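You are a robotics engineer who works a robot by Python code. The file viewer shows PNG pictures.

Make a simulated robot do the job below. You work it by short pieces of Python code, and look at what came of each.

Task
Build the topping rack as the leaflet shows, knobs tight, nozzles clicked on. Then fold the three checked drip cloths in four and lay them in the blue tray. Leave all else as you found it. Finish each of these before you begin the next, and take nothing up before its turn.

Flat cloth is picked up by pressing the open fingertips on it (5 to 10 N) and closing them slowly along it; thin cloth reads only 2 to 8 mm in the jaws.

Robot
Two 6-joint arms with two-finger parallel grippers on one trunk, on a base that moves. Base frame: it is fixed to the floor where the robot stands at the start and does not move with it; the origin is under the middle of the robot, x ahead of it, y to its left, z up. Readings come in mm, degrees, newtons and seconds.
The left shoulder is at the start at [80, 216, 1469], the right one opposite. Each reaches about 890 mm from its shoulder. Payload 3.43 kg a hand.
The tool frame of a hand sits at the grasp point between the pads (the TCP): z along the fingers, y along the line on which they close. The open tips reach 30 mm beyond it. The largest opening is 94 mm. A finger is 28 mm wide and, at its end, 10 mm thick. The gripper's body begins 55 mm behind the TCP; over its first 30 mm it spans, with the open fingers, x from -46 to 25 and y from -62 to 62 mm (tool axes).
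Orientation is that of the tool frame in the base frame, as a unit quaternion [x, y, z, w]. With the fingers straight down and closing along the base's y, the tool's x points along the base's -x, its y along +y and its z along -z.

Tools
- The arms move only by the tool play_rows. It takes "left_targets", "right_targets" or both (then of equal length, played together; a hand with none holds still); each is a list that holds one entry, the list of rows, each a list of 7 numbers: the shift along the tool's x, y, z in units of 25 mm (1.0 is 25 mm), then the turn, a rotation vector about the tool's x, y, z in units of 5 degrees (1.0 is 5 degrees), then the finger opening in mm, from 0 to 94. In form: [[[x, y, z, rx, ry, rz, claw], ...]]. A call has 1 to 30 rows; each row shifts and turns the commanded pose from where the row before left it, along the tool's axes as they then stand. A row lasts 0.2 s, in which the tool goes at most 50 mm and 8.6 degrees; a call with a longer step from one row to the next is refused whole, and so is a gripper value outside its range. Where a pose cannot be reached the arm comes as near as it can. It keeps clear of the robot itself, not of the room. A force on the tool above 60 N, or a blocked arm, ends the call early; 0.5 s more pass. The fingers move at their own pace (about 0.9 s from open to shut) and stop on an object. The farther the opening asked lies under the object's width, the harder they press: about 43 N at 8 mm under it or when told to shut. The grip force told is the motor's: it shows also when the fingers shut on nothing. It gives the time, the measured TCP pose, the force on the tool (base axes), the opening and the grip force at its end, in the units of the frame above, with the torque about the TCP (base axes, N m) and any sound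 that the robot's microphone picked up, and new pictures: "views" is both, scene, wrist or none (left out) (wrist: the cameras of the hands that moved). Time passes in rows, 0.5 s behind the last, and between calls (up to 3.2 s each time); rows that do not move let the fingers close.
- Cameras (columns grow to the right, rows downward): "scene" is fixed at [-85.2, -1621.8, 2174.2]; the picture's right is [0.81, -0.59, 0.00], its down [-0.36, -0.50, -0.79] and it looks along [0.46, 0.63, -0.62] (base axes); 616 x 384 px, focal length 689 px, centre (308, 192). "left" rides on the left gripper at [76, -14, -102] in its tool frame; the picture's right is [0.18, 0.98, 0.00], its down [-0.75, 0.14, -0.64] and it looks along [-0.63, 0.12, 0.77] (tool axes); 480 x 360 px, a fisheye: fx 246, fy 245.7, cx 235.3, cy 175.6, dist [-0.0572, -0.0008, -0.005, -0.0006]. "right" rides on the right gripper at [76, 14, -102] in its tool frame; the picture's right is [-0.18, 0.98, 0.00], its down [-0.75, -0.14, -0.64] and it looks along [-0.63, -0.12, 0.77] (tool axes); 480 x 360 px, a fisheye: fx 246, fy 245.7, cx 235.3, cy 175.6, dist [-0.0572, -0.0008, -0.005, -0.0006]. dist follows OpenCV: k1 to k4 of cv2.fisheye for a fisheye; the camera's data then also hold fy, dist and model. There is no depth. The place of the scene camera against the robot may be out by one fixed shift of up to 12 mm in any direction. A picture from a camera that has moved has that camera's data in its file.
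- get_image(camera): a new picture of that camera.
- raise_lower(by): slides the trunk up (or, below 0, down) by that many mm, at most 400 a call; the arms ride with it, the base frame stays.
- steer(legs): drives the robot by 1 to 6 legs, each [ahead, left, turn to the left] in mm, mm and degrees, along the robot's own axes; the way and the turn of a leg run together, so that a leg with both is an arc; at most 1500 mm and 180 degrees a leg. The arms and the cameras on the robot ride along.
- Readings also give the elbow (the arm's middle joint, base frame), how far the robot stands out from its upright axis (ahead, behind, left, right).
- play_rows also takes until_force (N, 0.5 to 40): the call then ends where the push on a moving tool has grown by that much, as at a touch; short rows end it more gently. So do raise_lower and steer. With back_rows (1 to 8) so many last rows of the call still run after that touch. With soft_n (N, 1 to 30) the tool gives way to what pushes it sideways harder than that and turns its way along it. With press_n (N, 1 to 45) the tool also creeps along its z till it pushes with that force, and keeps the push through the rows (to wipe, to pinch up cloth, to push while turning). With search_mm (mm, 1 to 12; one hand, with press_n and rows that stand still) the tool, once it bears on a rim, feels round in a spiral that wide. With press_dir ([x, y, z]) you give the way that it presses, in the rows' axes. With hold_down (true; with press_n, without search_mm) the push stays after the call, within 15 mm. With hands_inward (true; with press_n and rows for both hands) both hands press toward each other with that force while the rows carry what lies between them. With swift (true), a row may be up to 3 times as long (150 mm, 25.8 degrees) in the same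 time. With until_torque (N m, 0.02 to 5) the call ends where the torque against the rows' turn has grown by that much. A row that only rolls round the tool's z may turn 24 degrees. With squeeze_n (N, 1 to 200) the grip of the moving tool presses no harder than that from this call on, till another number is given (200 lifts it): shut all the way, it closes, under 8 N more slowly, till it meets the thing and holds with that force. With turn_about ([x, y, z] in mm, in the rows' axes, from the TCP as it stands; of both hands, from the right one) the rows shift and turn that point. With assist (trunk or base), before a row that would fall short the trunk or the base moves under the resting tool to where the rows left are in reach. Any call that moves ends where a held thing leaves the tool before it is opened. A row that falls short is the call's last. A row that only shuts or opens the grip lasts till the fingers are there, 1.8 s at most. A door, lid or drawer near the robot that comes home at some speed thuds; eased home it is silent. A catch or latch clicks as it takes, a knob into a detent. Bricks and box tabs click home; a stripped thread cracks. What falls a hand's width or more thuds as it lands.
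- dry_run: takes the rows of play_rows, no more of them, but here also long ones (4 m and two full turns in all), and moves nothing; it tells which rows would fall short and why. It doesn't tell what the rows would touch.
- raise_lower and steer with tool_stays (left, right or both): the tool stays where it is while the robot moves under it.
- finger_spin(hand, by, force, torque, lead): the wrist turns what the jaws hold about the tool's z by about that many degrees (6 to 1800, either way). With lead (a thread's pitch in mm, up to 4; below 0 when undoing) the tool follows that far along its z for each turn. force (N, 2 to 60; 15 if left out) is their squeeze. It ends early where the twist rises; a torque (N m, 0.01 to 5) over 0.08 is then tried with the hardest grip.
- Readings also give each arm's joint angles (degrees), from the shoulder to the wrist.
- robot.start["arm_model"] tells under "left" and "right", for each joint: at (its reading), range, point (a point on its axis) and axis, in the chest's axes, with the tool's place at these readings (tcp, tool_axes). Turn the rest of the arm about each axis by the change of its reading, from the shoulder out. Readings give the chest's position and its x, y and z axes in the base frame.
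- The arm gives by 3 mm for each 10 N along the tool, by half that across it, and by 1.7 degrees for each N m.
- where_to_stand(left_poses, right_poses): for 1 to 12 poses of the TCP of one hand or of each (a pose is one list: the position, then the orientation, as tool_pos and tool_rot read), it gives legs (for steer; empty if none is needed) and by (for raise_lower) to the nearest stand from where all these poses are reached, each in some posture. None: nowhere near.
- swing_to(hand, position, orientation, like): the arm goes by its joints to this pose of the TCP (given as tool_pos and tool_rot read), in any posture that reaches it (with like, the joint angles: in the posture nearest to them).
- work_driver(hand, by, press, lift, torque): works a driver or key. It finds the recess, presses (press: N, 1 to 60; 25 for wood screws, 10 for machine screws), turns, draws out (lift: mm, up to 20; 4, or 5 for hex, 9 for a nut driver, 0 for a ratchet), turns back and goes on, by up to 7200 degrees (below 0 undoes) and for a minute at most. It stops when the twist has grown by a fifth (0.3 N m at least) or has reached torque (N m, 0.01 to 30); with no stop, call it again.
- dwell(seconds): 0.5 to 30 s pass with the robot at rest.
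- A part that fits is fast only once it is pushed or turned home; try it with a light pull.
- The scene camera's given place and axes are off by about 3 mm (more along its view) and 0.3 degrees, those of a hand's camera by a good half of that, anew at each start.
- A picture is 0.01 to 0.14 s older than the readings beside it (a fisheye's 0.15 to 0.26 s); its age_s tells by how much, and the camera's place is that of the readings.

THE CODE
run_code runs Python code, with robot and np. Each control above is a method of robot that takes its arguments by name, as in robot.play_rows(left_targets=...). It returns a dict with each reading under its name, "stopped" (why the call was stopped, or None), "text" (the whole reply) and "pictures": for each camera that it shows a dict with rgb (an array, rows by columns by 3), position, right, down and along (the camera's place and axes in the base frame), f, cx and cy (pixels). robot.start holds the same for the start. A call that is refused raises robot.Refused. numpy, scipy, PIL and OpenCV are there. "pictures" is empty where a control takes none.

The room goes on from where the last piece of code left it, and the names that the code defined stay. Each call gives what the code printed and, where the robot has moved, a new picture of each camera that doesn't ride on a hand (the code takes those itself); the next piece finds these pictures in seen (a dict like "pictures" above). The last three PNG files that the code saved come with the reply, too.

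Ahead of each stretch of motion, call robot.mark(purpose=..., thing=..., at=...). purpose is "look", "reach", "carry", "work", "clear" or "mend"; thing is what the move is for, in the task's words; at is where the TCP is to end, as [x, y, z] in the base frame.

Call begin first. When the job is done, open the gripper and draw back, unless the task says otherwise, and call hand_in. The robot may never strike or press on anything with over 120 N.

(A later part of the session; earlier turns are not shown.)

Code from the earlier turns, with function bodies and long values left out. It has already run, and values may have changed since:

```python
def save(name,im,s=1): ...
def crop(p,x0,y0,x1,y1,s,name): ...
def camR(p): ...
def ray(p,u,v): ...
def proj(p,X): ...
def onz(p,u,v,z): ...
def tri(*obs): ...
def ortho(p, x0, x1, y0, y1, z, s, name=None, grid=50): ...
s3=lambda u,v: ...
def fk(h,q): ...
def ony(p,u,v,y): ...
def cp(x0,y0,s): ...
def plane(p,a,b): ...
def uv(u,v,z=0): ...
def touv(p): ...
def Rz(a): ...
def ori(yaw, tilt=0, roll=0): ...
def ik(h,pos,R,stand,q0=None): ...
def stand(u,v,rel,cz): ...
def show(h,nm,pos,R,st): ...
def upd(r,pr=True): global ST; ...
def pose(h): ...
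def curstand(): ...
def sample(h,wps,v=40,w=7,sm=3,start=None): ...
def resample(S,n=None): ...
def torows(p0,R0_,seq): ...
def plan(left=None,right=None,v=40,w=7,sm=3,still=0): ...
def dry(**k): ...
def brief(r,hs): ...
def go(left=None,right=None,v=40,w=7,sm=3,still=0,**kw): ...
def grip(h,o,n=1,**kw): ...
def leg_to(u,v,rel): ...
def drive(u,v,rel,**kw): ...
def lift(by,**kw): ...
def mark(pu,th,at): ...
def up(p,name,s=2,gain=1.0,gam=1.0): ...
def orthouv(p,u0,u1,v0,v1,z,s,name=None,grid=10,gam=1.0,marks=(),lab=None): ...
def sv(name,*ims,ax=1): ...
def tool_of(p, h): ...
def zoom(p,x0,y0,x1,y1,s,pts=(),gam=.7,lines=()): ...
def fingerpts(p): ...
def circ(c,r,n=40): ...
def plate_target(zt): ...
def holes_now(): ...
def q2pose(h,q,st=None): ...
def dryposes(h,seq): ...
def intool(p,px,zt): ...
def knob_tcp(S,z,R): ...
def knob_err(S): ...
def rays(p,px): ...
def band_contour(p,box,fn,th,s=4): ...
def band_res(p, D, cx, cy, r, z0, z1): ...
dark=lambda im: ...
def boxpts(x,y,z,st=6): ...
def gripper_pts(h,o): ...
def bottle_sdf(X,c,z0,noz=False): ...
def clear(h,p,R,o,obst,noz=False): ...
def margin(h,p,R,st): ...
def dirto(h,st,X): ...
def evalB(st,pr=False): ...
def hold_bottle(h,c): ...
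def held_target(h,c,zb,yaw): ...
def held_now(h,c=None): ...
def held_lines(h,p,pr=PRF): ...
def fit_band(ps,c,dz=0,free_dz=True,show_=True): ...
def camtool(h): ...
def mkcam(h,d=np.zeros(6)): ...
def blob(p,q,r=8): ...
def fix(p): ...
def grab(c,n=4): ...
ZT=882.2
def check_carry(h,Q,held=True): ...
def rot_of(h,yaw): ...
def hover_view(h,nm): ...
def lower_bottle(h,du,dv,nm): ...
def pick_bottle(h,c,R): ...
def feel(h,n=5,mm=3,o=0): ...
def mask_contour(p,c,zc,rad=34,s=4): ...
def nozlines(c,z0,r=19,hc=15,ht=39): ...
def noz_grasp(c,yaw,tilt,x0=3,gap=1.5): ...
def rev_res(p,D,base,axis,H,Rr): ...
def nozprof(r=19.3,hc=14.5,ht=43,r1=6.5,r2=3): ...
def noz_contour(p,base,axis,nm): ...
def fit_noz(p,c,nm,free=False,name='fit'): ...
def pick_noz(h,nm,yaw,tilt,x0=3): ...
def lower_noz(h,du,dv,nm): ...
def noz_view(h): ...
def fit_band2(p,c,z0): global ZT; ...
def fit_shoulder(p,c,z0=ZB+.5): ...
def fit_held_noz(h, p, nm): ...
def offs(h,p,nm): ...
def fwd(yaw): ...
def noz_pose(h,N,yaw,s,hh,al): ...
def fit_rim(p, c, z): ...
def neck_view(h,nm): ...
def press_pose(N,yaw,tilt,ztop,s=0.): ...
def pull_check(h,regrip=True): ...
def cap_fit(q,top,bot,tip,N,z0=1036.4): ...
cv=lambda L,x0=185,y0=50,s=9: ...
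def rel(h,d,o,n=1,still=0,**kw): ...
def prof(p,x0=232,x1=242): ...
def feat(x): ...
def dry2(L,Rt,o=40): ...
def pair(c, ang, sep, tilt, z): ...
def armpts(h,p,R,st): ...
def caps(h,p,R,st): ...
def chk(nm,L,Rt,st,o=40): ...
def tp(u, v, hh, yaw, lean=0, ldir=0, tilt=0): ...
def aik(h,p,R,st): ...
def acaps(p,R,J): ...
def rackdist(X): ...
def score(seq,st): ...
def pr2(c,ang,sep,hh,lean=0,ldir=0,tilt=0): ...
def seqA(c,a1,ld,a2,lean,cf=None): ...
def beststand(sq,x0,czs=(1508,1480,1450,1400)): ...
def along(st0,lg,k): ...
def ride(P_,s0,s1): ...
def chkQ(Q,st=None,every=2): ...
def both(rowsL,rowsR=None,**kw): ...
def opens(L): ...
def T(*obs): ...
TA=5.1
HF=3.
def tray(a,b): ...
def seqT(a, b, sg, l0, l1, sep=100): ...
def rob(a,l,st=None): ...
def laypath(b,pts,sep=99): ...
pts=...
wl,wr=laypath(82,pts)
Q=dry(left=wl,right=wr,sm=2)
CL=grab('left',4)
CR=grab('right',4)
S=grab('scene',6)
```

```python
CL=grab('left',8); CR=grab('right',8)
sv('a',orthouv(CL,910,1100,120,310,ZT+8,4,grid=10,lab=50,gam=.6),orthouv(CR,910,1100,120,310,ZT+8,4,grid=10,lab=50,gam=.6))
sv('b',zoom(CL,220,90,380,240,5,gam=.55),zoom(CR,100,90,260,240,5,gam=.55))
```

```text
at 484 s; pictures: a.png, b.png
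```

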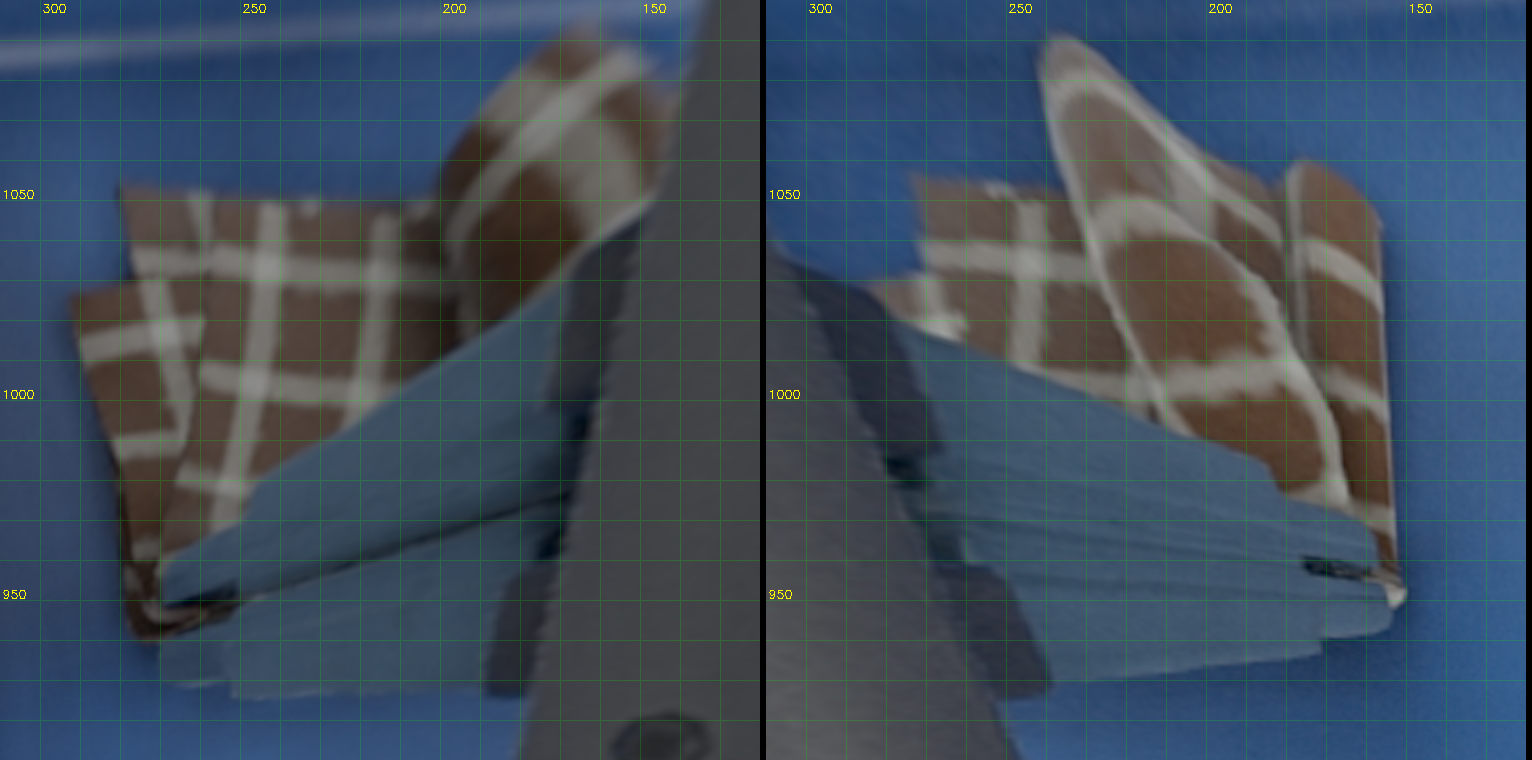

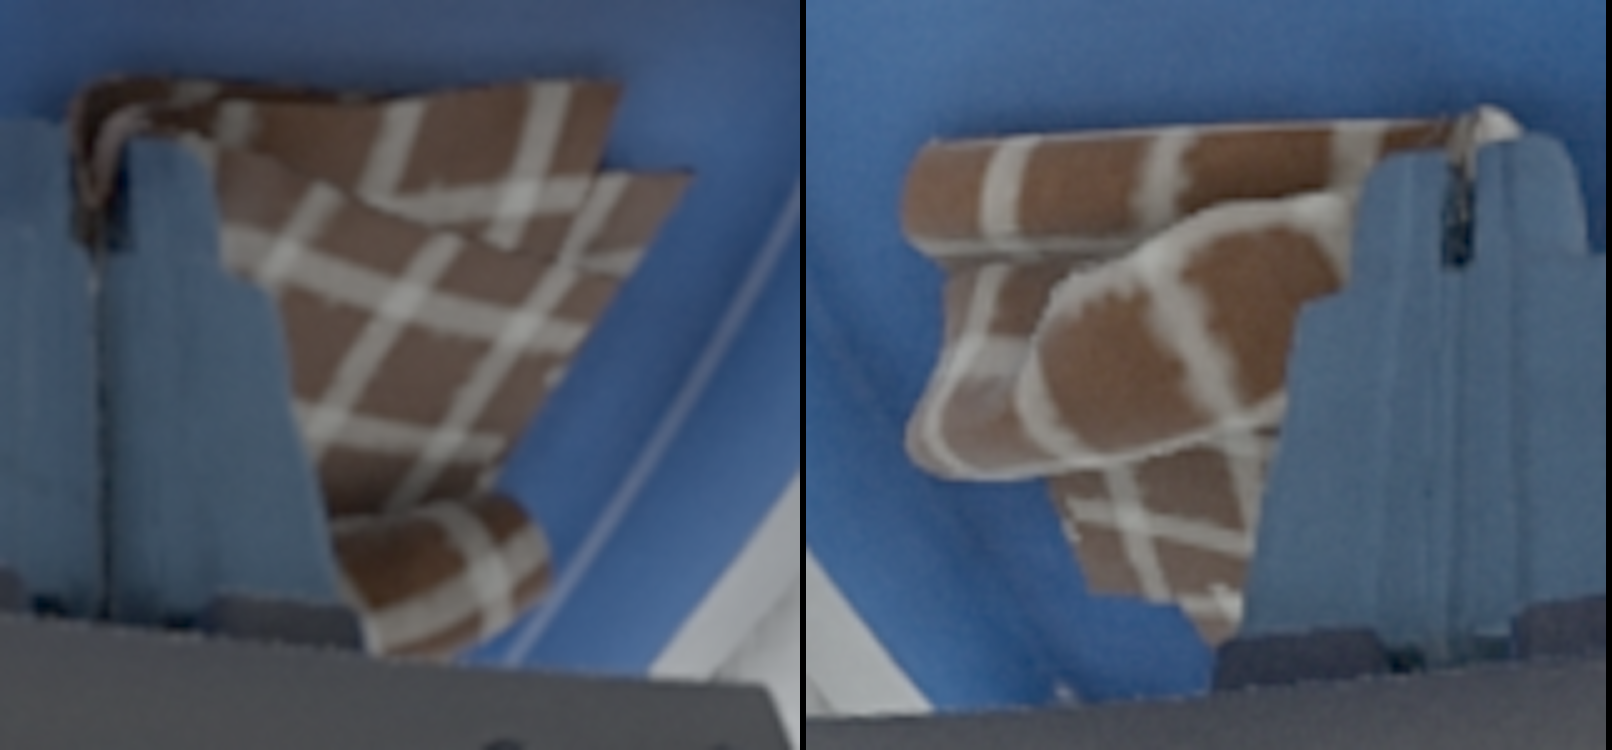

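```python
mark('clear','brown drip cloth',pr2(tray(-24,82),TA,99,60,12,180+TA,3)[1][0])
both(opens([28,28,28]))
CL=grab('left',6); CR=grab('right',6); S=grab('scene',6)
sv('a',orthouv(CL,910,1100,120,310,ZT+8,4,grid=10,lab=50,gam=.6),orthouv(CR,910,1100,120,310,ZT+8,4,grid=10,lab=50,gam=.6))
sv('b',zoom(CL,200,90,380,240,5,gam=.55),zoom(CR,100,90,280,240,5,gam=.55))
```

```text
t 485.6 stopped: None | chest z 1508.3
  left uv [932.6 261.8 928.2] tool_pos=[961.1, 121.1, 928.2] force=[-1.3, 0.0, 1.3] moment=[0.0, -0.46, 0.03] opening=28.3 grasp_force=0.1 joint angles=[-8.2, 18.9, 0.0, 68.3, -1.7, -71.0, -74.1]
  right uv [942.7 159.7 928.2] tool_pos=[956.0, 18.6, 928.2] force=[0.5, 0.8, 0.7] moment=[-0.16, 0.25, 0.25] opening=27.9 grasp_force=0.2 joint angles=[-26.7, 34.5, 0.0, 42.9, -2.7, -61.1, -70.3]
  >> left joints allow a turn about the tool's z of: [90.0, -150.0] | right joints allow a turn about the tool's z of: [150.0, -100.0] | stops so far: 1
at 486 s; pictures: scene, a.png, b.png
```

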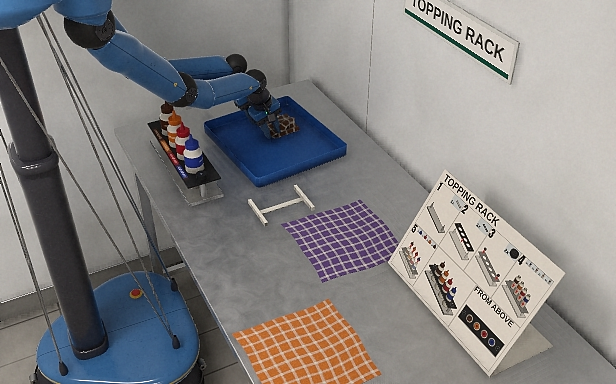

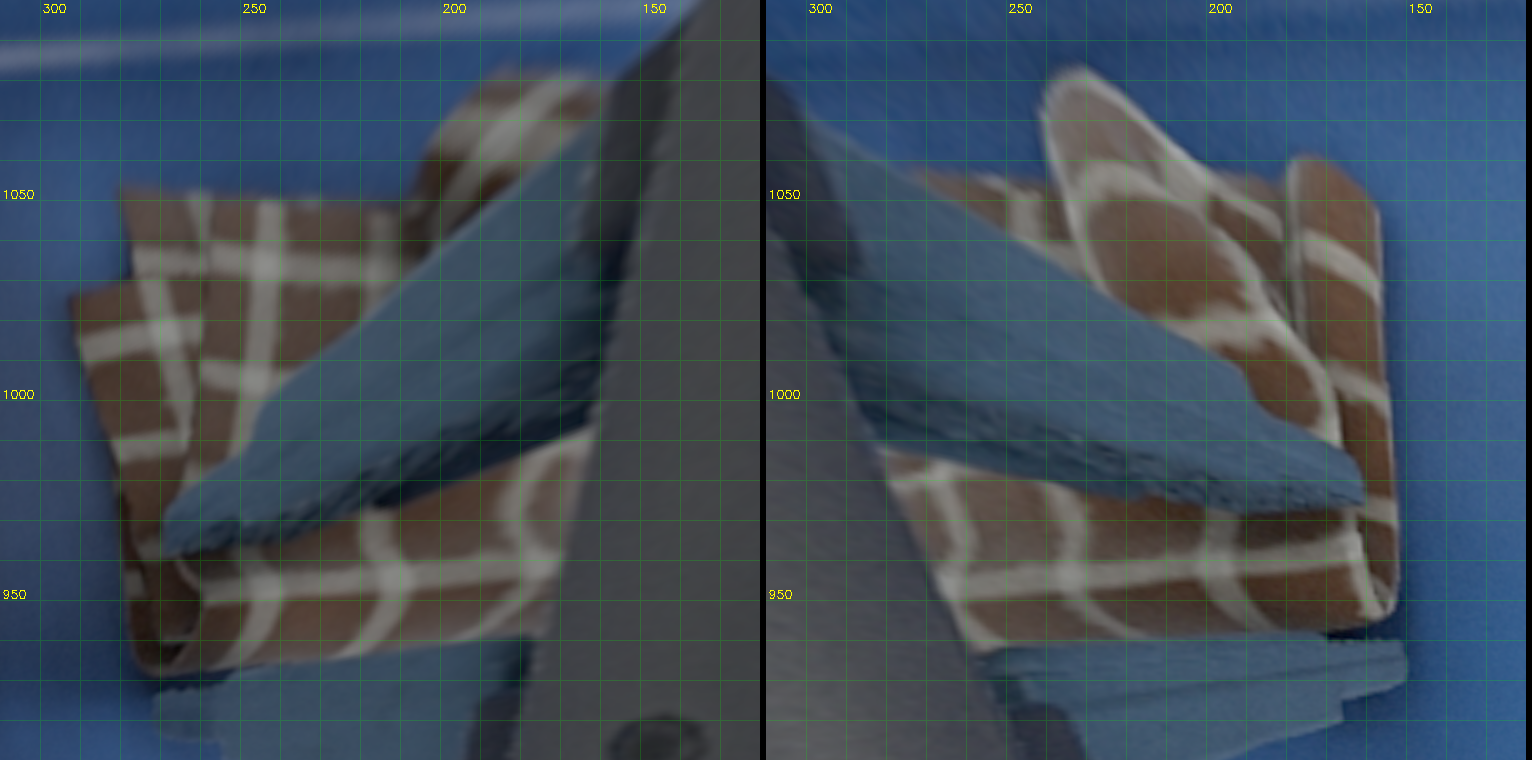

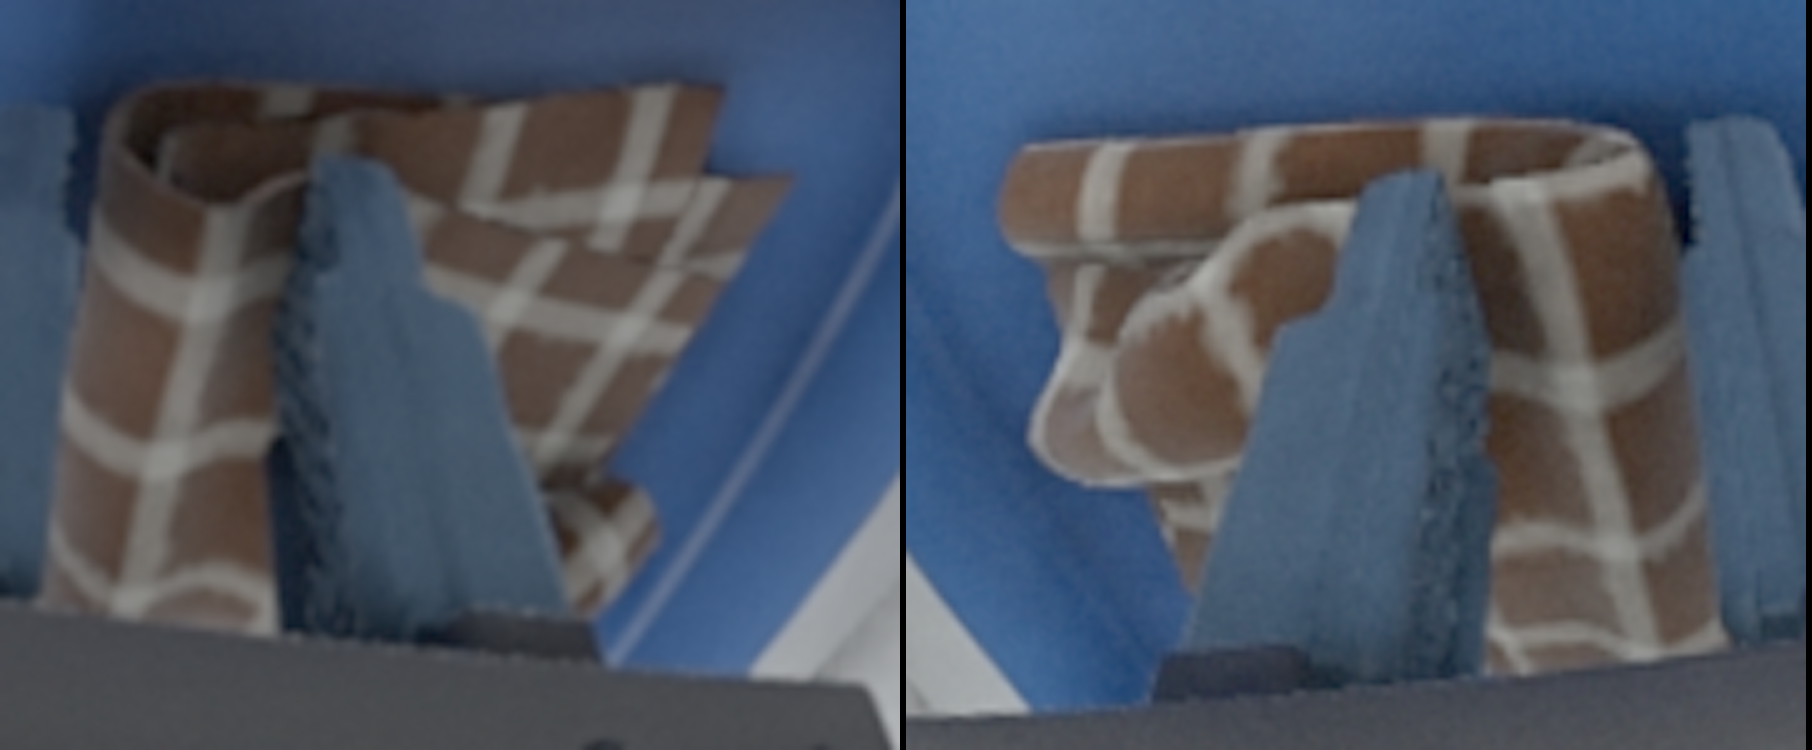

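```python
wl,wr=laypath(82,[(9,36,16,36,12),(14,100,16,45,25)],sep=101)
Q=plan(wl,wr,sm=2)[1]; chkQ(Q)
mark('clear','brown drip cloth',wr[-1][0])
go(left=wl,right=wr,sm=2,still=2)
CL=grab('left',6); CR=grab('right',6); S=grab('scene',8)
sv('a',orthouv(CL,910,1100,120,310,ZT+10,4,grid=10,lab=50,gam=.6),orthouv(CR,910,1100,120,310,ZT+10,4,grid=10,lab=50,gam=.6))
sv('b',zoom(CL,150,50,330,220,5,gam=.55),zoom(CR,140,50,320,220,5,gam=.55))
sv('c',zoom(S,235,85,325,165,11,gam=.7))
```

```text
margin (np.float64(5.898334146951735), '0lobst') gripper-obst [157. 167.] gripper-gripper 12
t 487.6 stopped: None | chest z 1508.3
  left uv [ 934.7  263.6 1013.8] tool_pos=[963.4, 122.5, 1013.8] force=[-2.3, 0.4, -0.5] moment=[-0.29, -0.59, -0.16] opening=43.8 grasp_force=0.1 joint angles=[-7.8, 18.8, 0.0, 83.9, -1.1, -86.5, -74.9]
  right uv [ 943.1  159.5 1013.8] tool_pos=[956.3, 18.4, 1013.8] force=[-0.7, 1.2, -1.8] moment=[-0.13, -0.14, 0.02] opening=45.9 grasp_force=0.1 joint angles=[-26.6, 31.0, 0.0, 64.5, -2.1, -79.4, -71.3]
  >> left joints allow a turn about the tool's z of: [90.0, -240.0] | right joints allow a turn about the tool's z of: [240.0, -100.0] | stops so far: 1
at 488 s; pictures: scene, a.png, b.png, c.png
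```

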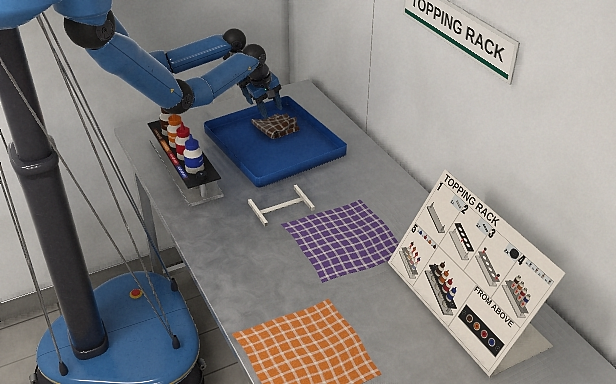

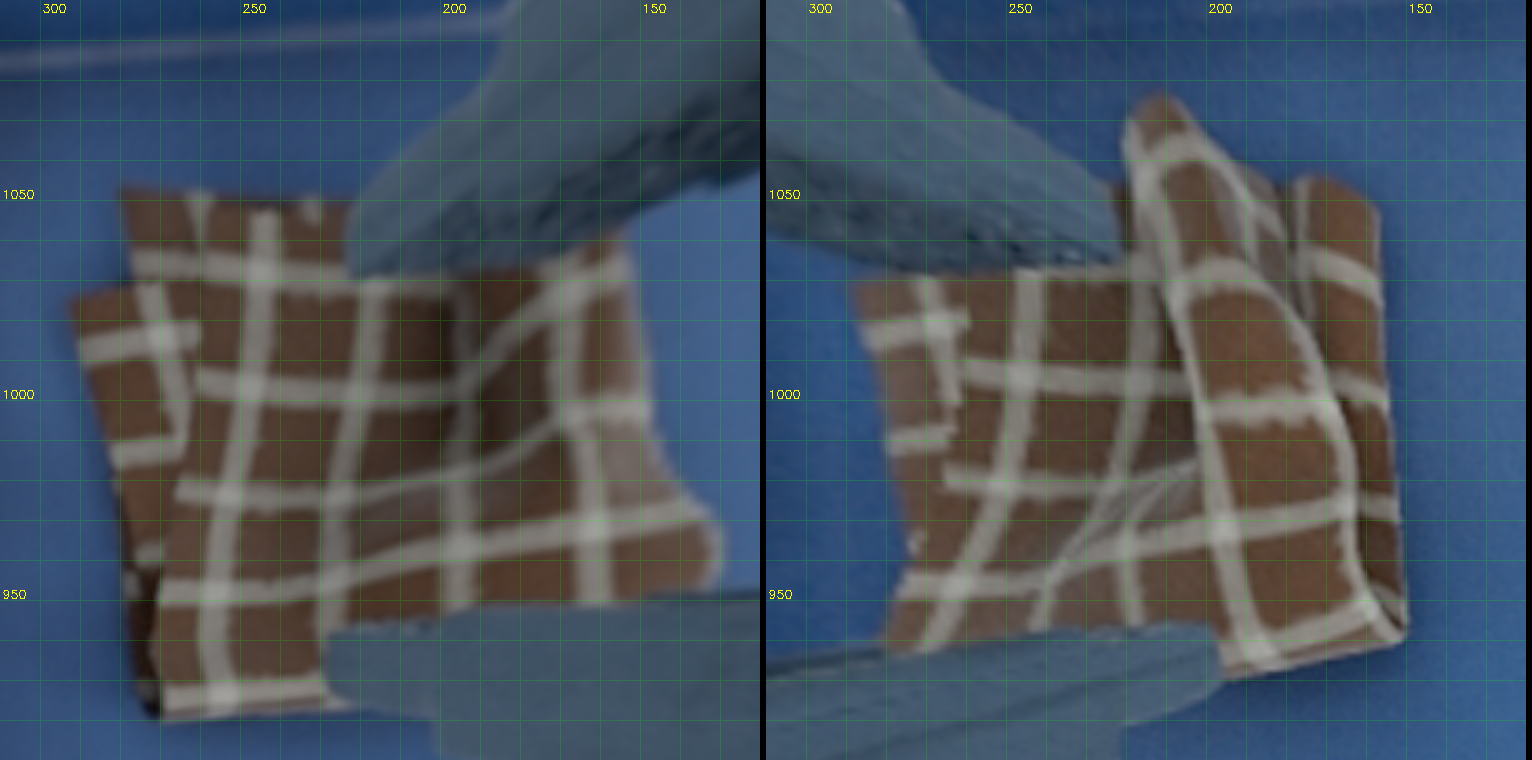

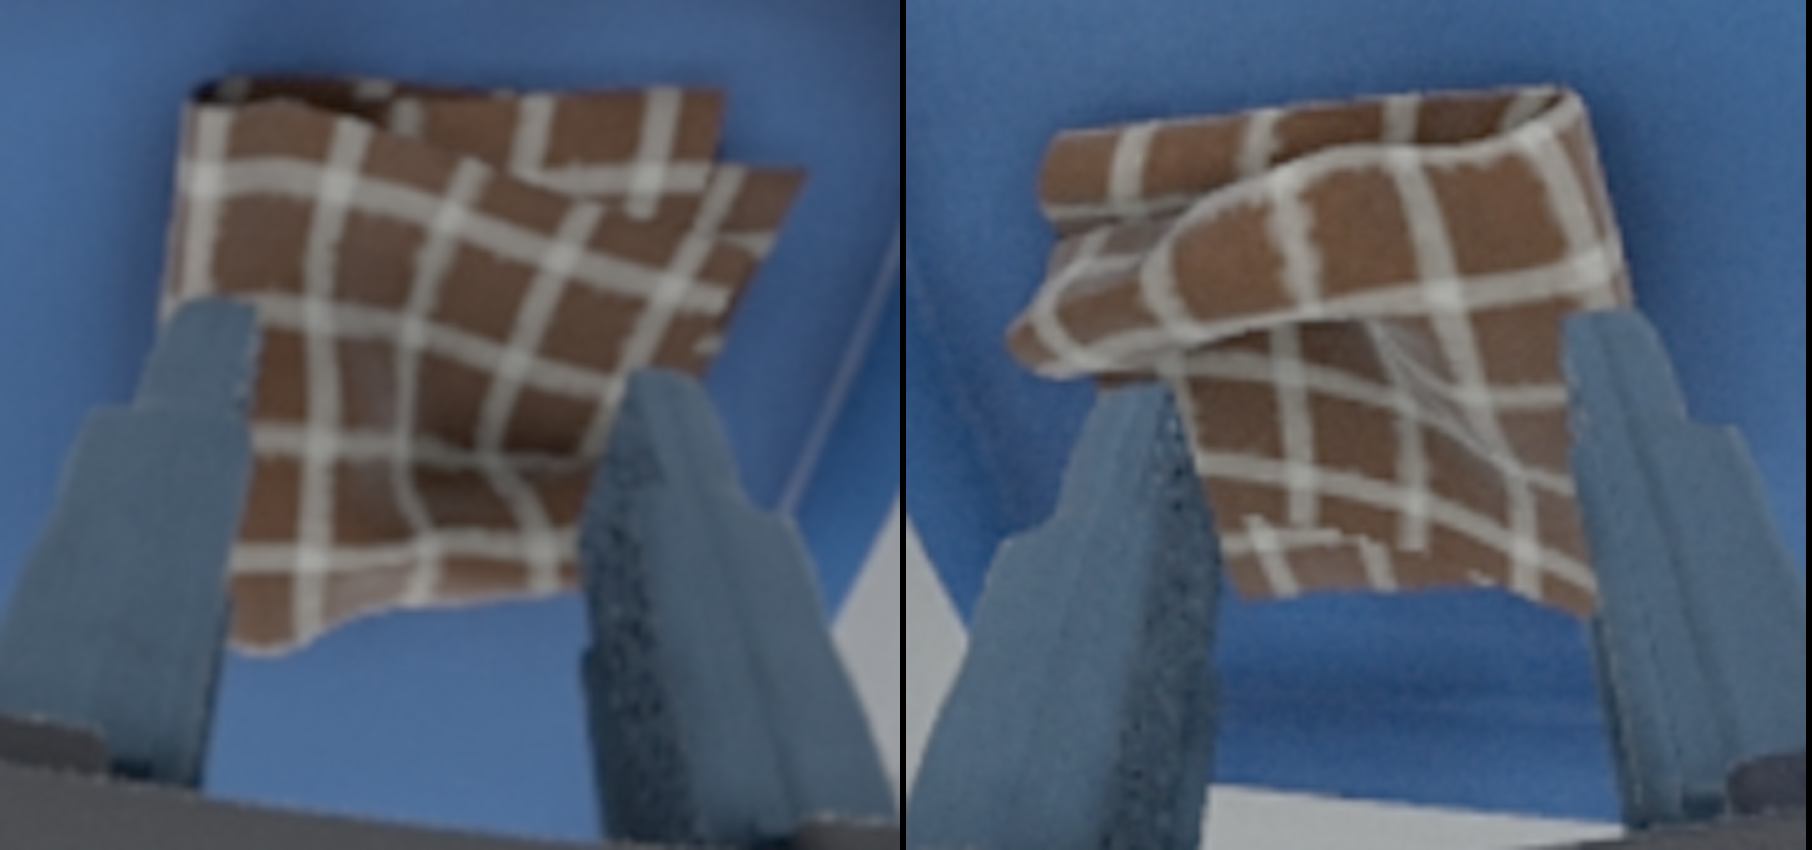

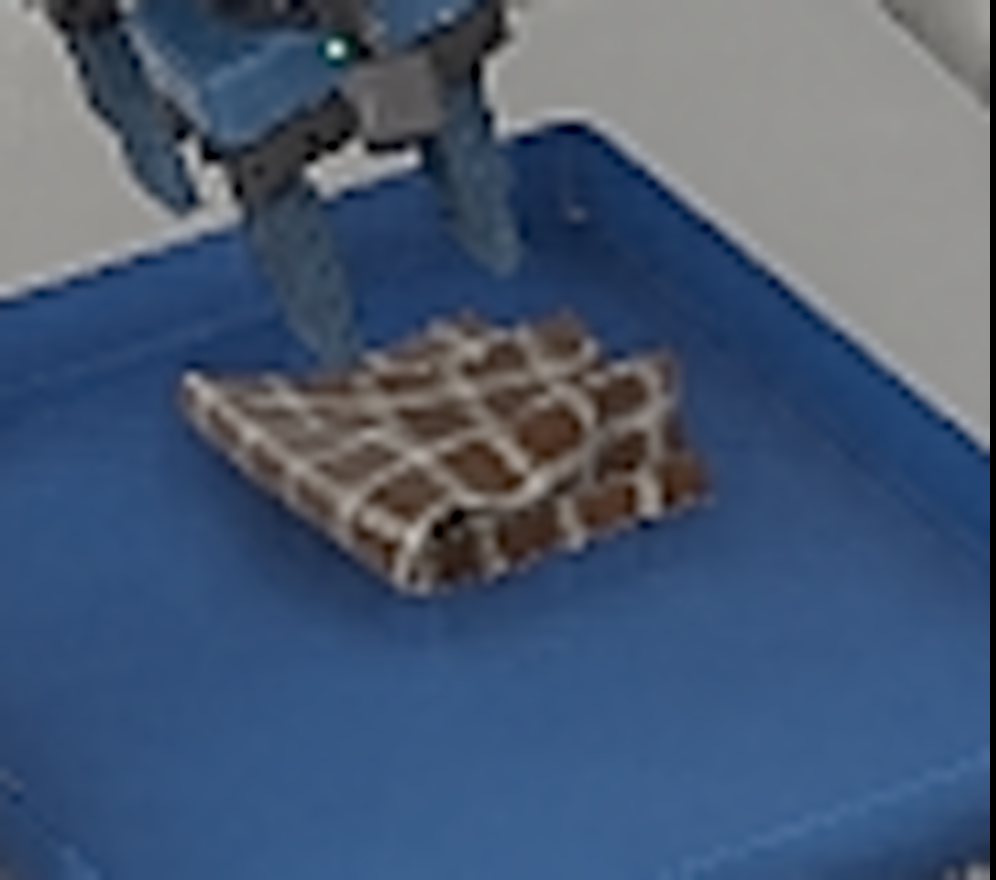

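```python
zl=lambda a,b:(CL,150+(a+.5)/5-.5,50+(b+.5)/5-.5); zr=lambda a,b:(CR,140+(a-906+.5)/5-.5,50+(b+.5)/5-.5); zs=lambda a,b:(S,235+(a+.5)/11-.5,85+(b+.5)/11-.5)
print('tip',T(zr(1010,345),zs(668,358)))
print('x1',T(zr(1448,297),zl(313,553)))
print('x2',T(zr(1305,312),zl(425,548)))
print('x3',T(zr(1172,330),zl(540,545)))
print('x4',T(zr(1475,400),zl(318,440)))
print('x5',T(zr(1517,475),zl(320,315)))
print('edge',T(zr(1405,152),zl(305,635)))
print('bottom tube tip',T(zr(1055,135),zs(712,495)))
```

```text
tip (array([1062.4,  200.8,   26.2]), [[0.0, -0.0], [0.9, -0.3]])
x1 (array([960.3, 182.6,  32.9]), [[0.7, -0.1], [0.8, 0.2]])
x2 (array([986. , 185.8,  34.4]), [[1.9, -0.5], [2.4, 0.6]])
x3 (array([1012.6,  189.2,   36.4]), [[2.4, -0.8], [2.9, 1.1]])
x4 (array([957.4, 208.1,  28.1]), [[1.2, -0.2], [1.6, 0.3]])
x5 (array([952.4, 232.3,  19.9]), [[0.2, -0.0], [0.3, 0.1]])
edge (array([965.8, 155.2,  29.7]), [[1.4, -0.2], [1.5, 0.3]])
bottom tube tip (array([1056.7,  162.6,   -3.5]), [[0.0, 0.0], [0.5, 0.2]])
at 488 s; pictures: none, as the robot has not moved
```

```python
yl=TA-90
sL=lambda u_,v_,h_:tp(u_,v_,h_,yl,28,180+TA,0)
RA=tp(900,-20,185,TA+80,22,180+TA)
wl=[(*sL(1000,245,80),0,25),(*sL(1034,228,40),0,18),(*sL(1034,224,21),0,8)]
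wr=[(*tp(935,60,150,TA+88,19,180+TA),45,45),(*RA,55,25)]
Q=dry(left=wl,right=wr,sm=2); chkQ(Q)
chk('end',sL(1036,190,21),RA,curstand(),0)
```

```text
rows 9
every row is in reach
margin (np.float64(7.936849445019806), '8lj4lo') gripper-obst [190. 183.] gripper-gripper 24
end        | l j=[-16, 37, 36, -15, -48, -58] e=0 obst=85 | r j=[-9, 14, 105, -1, -97, -79] e=0 obst=72 | arms 146 grip 145
at 488 s; pictures: scene
```

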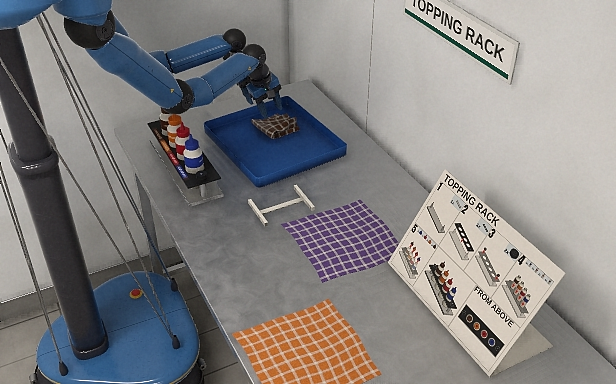

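```python
mark('work','brown drip cloth',sL(1036,190,21)[0])
go(left=wl,right=wr,sm=2)
go(left=[(*sL(1036,192,21),0,7)],sm=1,still=2)
CL=grab('left',6); CR=grab('right',6); S=grab('scene',8)
sv('b',zoom(CL,110,40,370,240,4,gam=.55),zoom(CR,0,0,480,360,2,gam=.55))
sv('c',zoom(S,235,85,325,165,11,gam=.7))
```

```text
t 489.8 stopped: None | chest z 1508.3
  left uv [1020.2  222.   930.5] tool_pos=[1041.8, 68.8, 930.5] force=[-1.6, 1.5, 1.5] moment=[-0.17, -0.29, -0.06] opening=0.0 grasp_force=32.3 joint angles=[-12.9, 33.0, 0.0, 42.9, -12.4, -50.1, -64.0]
  right uv [ 888.6  -21.4 1095.7] tool_pos=[875.7, -152.5, 1095.7] force=[1.2, -0.1, -0.8] moment=[0.17, 0.11, 0.0] opening=53.9 grasp_force=0.1 joint angles=[-9.1, 13.8, 0.0, 105.1, -0.4, -96.9, -78.5]
  >> left joints allow a turn about the tool's z of: [100.0, -230.0] | right joints allow a turn about the tool's z of: [250.0, -90.0] | stops so far: 1
t 491.2 stopped: None | chest z 1508.3
  left uv [1022.3  190.9  928.7] tool_pos=[1039.3, 37.7, 928.7] force=[-1.1, 1.4, 0.4] moment=[-0.32, -0.33, -0.09] opening=0.0 grasp_force=32.2 joint angles=[-16.2, 37.0, 0.0, 35.4, -15.2, -47.5, -58.2]
  >> left joints allow a turn about the tool's z of: [110.0, -230.0] | stops so far: 1
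at 491 s; pictures: scene, c.png
```

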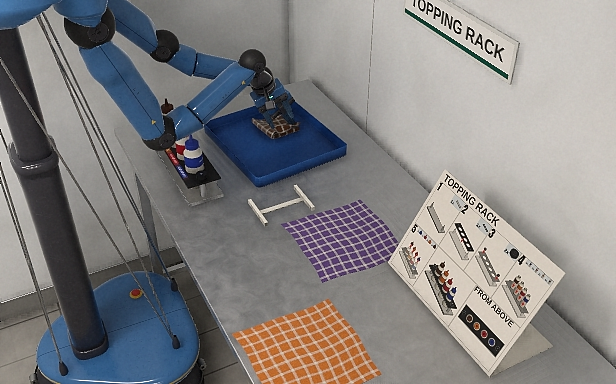

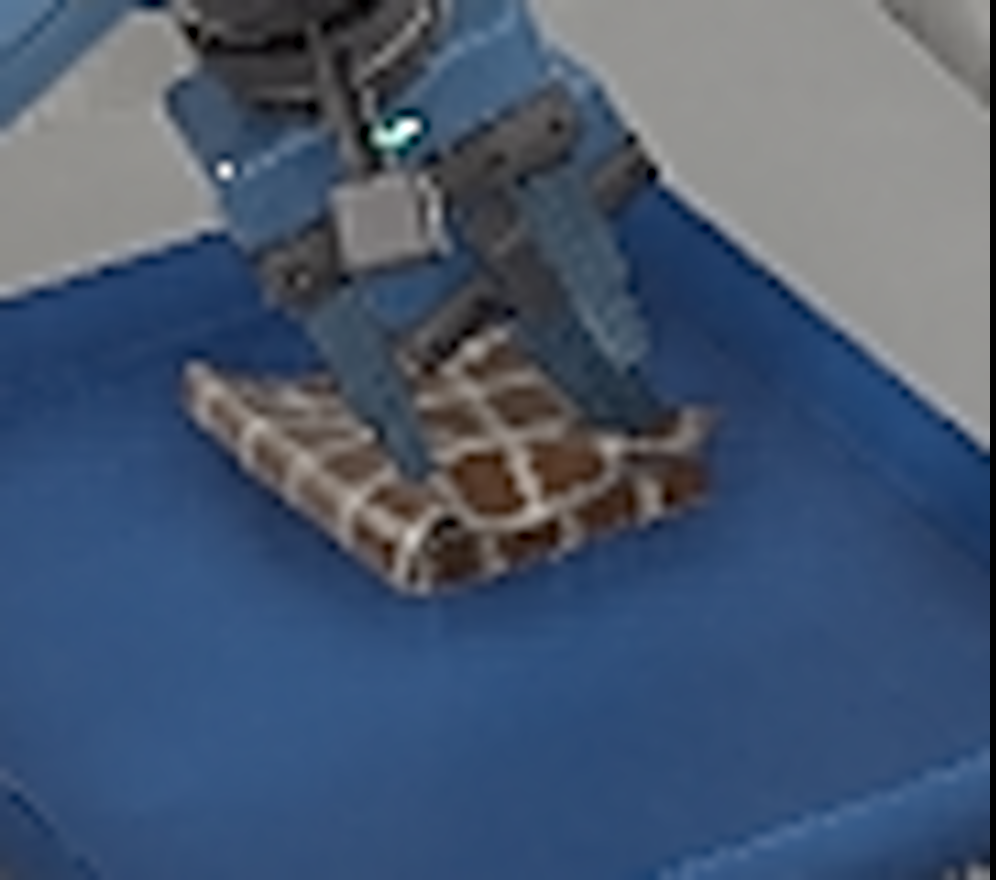

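```python
sv('b',zoom(CL,110,40,370,240,3,gam=.55),zoom(CR,110,60,370,260,3,gam=.55))
```

```text
at 491 s; pictures: b.png
```

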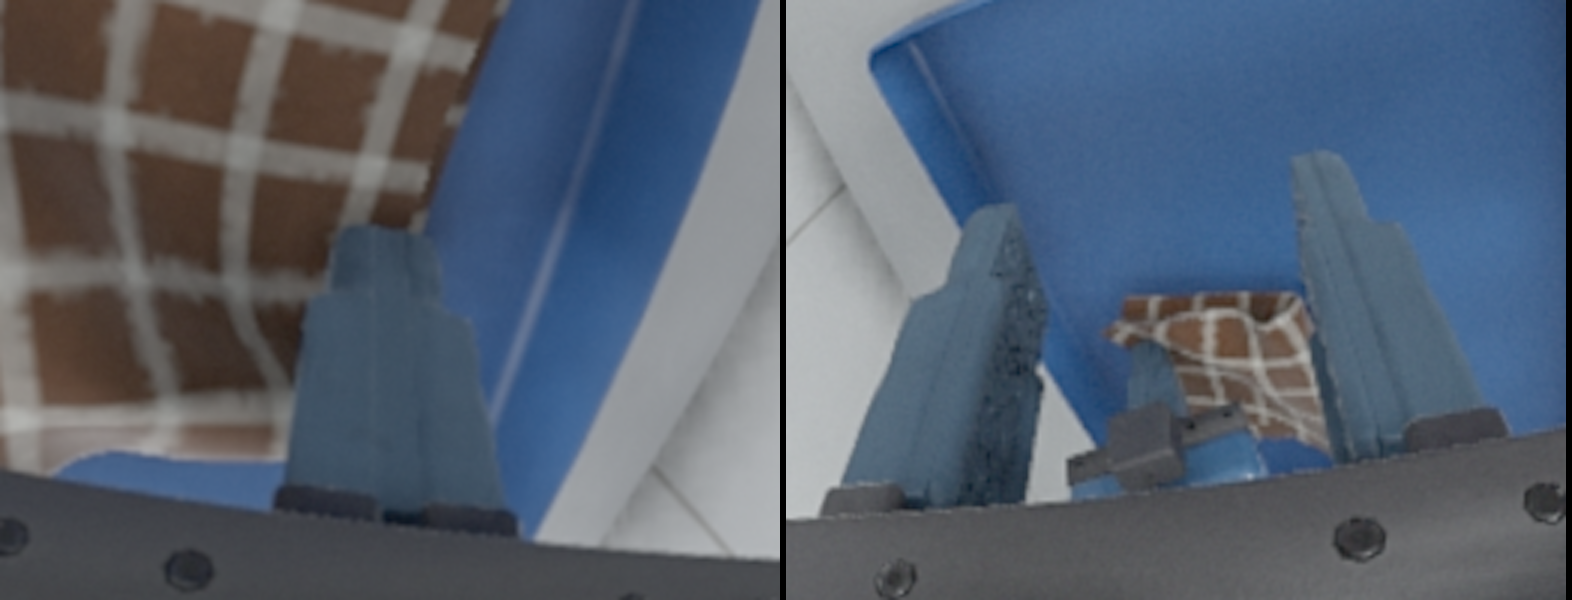

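```python
mark('work','brown drip cloth',sL(1036,178,23)[0])
go(left=[(*sL(1036,178,22),0,6)],sm=1)
up=tp(975,215,130,yl,24,180+TA)
mark('clear','brown drip cloth',up[0])
go(left=[(*sL(1030,180,55),0,14),(*up,40,30)],sm=2,still=2)
CL=grab('left',6); CR=grab('right',6); S=grab('scene',8)
sv('b',zoom(CL,150,40,350,230,4,gam=.55),zoom(CR,180,120,310,230,7,gam=.55))
sv('c',zoom(S,235,85,325,165,11,gam=.7))
```

```text
t 492.2 stopped: None | chest z 1508.3
  left uv [1021.8  177.3  930.6] tool_pos=[1036.8, 24.3, 930.6] force=[-0.8, 0.9, 0.2] moment=[-0.21, -0.34, -0.14] opening=0.0 grasp_force=32.2 joint angles=[-17.3, 38.1, 0.0, 33.7, -15.1, -47.3, -57.4]
  >> left joints allow a turn about the tool's z of: [110.0, -230.0] | stops so far: 1
t 494.2 stopped: None | chest z 1508.3
  left uv [ 961.7  213.6 1039.8] tool_pos=[982.7, 69.1, 1039.8] force=[-0.7, 1.2, 0.6] moment=[-0.24, -0.35, -0.18] opening=40.2 grasp_force=0.0 joint angles=[-15.3, 21.5, 0.0, 82.7, -9.3, -81.4, -67.5]
  >> left joints allow a turn about the tool's z of: [100.0, -240.0] | stops so far: 1
at 494 s; pictures: scene, b.png, c.png
```

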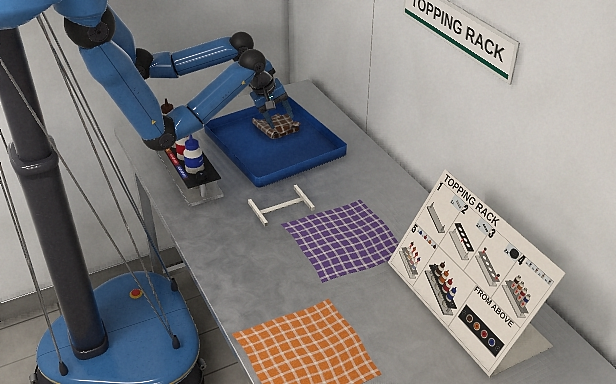

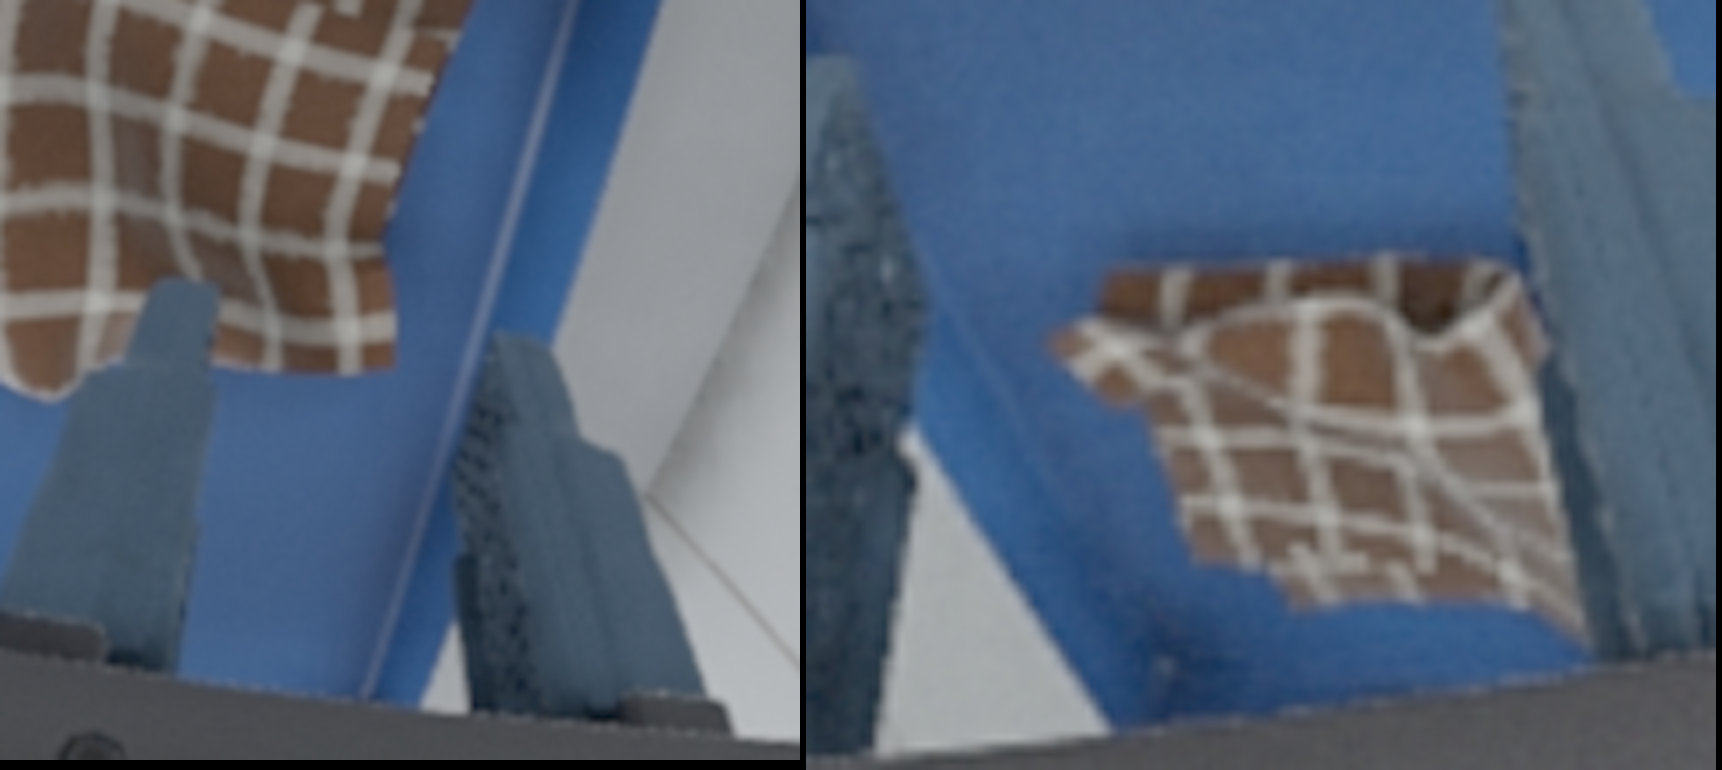

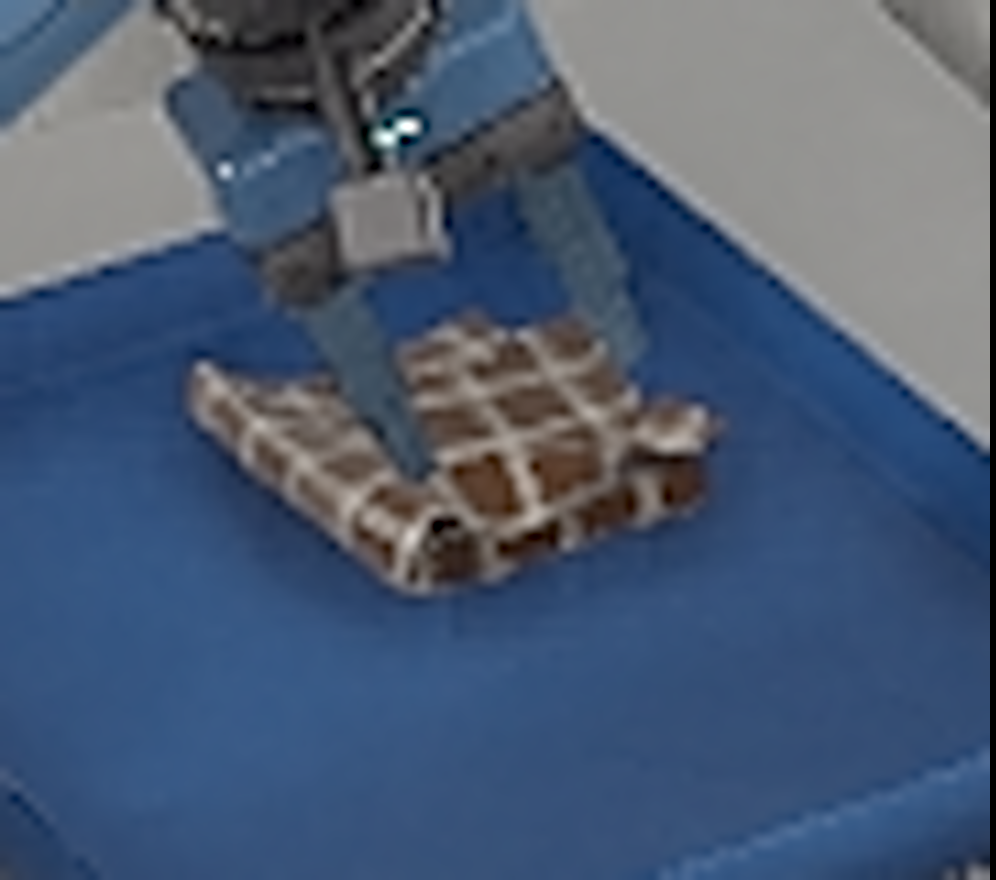

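```python
sv('a',orthouv(CL,900,1100,120,310,ZT+12,4,grid=10,lab=50,gam=.6))
def simdrive(u_,v_,rel_,L=None,Rt=None,n=9,o=45):
    st0=curstand(); lg=leg_to(u_,v_,rel_); print(np.round(lg,1)); L=L or pose('left'); Rt=Rt or pose('right')
    for k in np.linspace(0,1,n):
        s1=along(st0,lg,k); a_,b_=ride(L,st0,s1),ride(Rt,st0,s1); o_=[]
        for hh,P_ in (('left',a_),('right',b_)):
            q,ov,J=aik(hh,*P_[:2],s1); X,r=acaps(*P_[:2],J); G=gripper_pts(hh,o)[::5]@P_[1].T+P_[0]; o_.append((touv(P_[0]).round().tolist(),round(min((rackdist(X)-r).min(),rackdist(G).min()))))
        print(touv([s1[0],s1[1]])[:2].round(),o_)
simdrive(204,-400,-38)
```

```text
[  78.  -563.   -35.3]
[326. 143.] [([962.0, 214.0, 1040.0], 51), ([889.0, -21.0, 1096.0], 73)]
[330.  72.] [([969.0, 94.0, 1040.0], 50), ([878.0, -134.0, 1096.0], 141)]
[328.   1.] [([967.0, -27.0, 1040.0], 50), ([859.0, -247.0, 1096.0], 214)]
[321. -70.] [([956.0, -146.0, 1040.0], 51), ([831.0, -358.0, 1096.0], 250)]
[ 308. -140.] [([935.0, -265.0, 1040.0], 80), ([795.0, -466.0, 1096.0], 233)]
[ 290. -208.] [([906.0, -381.0, 1040.0], 150), ([750.0, -571.0, 1096.0], 266)]
[ 267. -275.] [([867.0, -495.0, 1040.0], 132), ([698.0, -673.0, 1096.0], 311)]
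[ 239. -341.] [([820.0, -606.0, 1040.0], 166), ([638.0, -770.0, 1096.0], 365)]
[ 206. -403.] [([765.0, -713.0, 1040.0], 216), ([570.0, -862.0, 1096.0], 423)]
at 494 s; pictures: a.png
```

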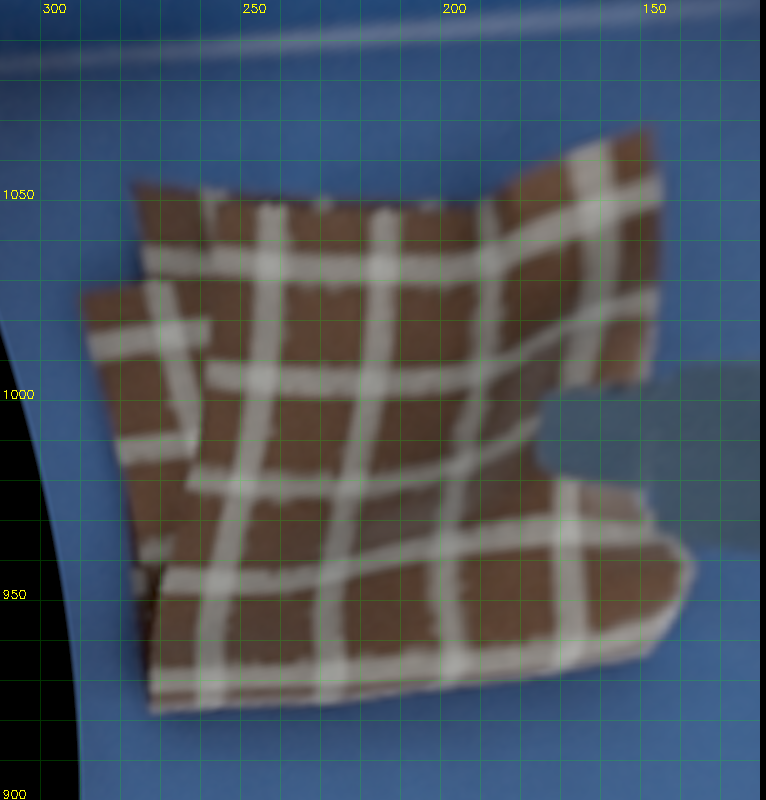

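```python
mark('reach','orange drip cloth',tp(626,-803,75,90)[0])
drive(204,-400,-38)
HL=tp(633,-586,75,-90); HR=tp(626,-803,75,90)
wl=[(*HL,60)]; wr=[(*HR,60)]
Q=dry(left=wl,right=wr); chkQ(Q)
print([np.degrees(np.arctan2(-pose(hh)[1][0,1],pose(hh)[1][1,1]))+8.5 for hh in ('left','right')])
S=grab('scene',8); sv('c',zoom(S,235,85,325,165,11,gam=.7))
```

```text
t 497.7 stopped: None | chest z 1508.3
  left uv [ 769.1 -708.  1039.6] tool_pos=[656.0, -813.9, 1039.6] force=[-2.5, 1.8, 1.4] moment=[-0.44, -0.53, -0.06] opening=40.2 grasp_force=0.1 joint angles=[-15.3, 21.5, 0.0, 82.6, -9.4, -81.3, -67.5]
  right uv [ 574.8 -857.1 1096.5] tool_pos=[441.8, -932.6, 1096.5] force=[0.9, 0.5, -1.0] moment=[-0.06, 0.03, 0.04] opening=53.9 grasp_force=0.1 joint angles=[-9.4, 14.0, 0.0, 104.9, -0.8, -97.0, -78.5]
  >> stops so far: 1
base uv [ 209.6 -398.2] rel -37.9
rows 9
every row is in reach
margin (np.float64(9.808607575867939), '8lj6') gripper-obst [218. 309.] gripper-gripper 103
[np.float64(-120.00051240706395), np.float64(49.15933984615918)]
at 498 s; pictures: scene, c.png
```

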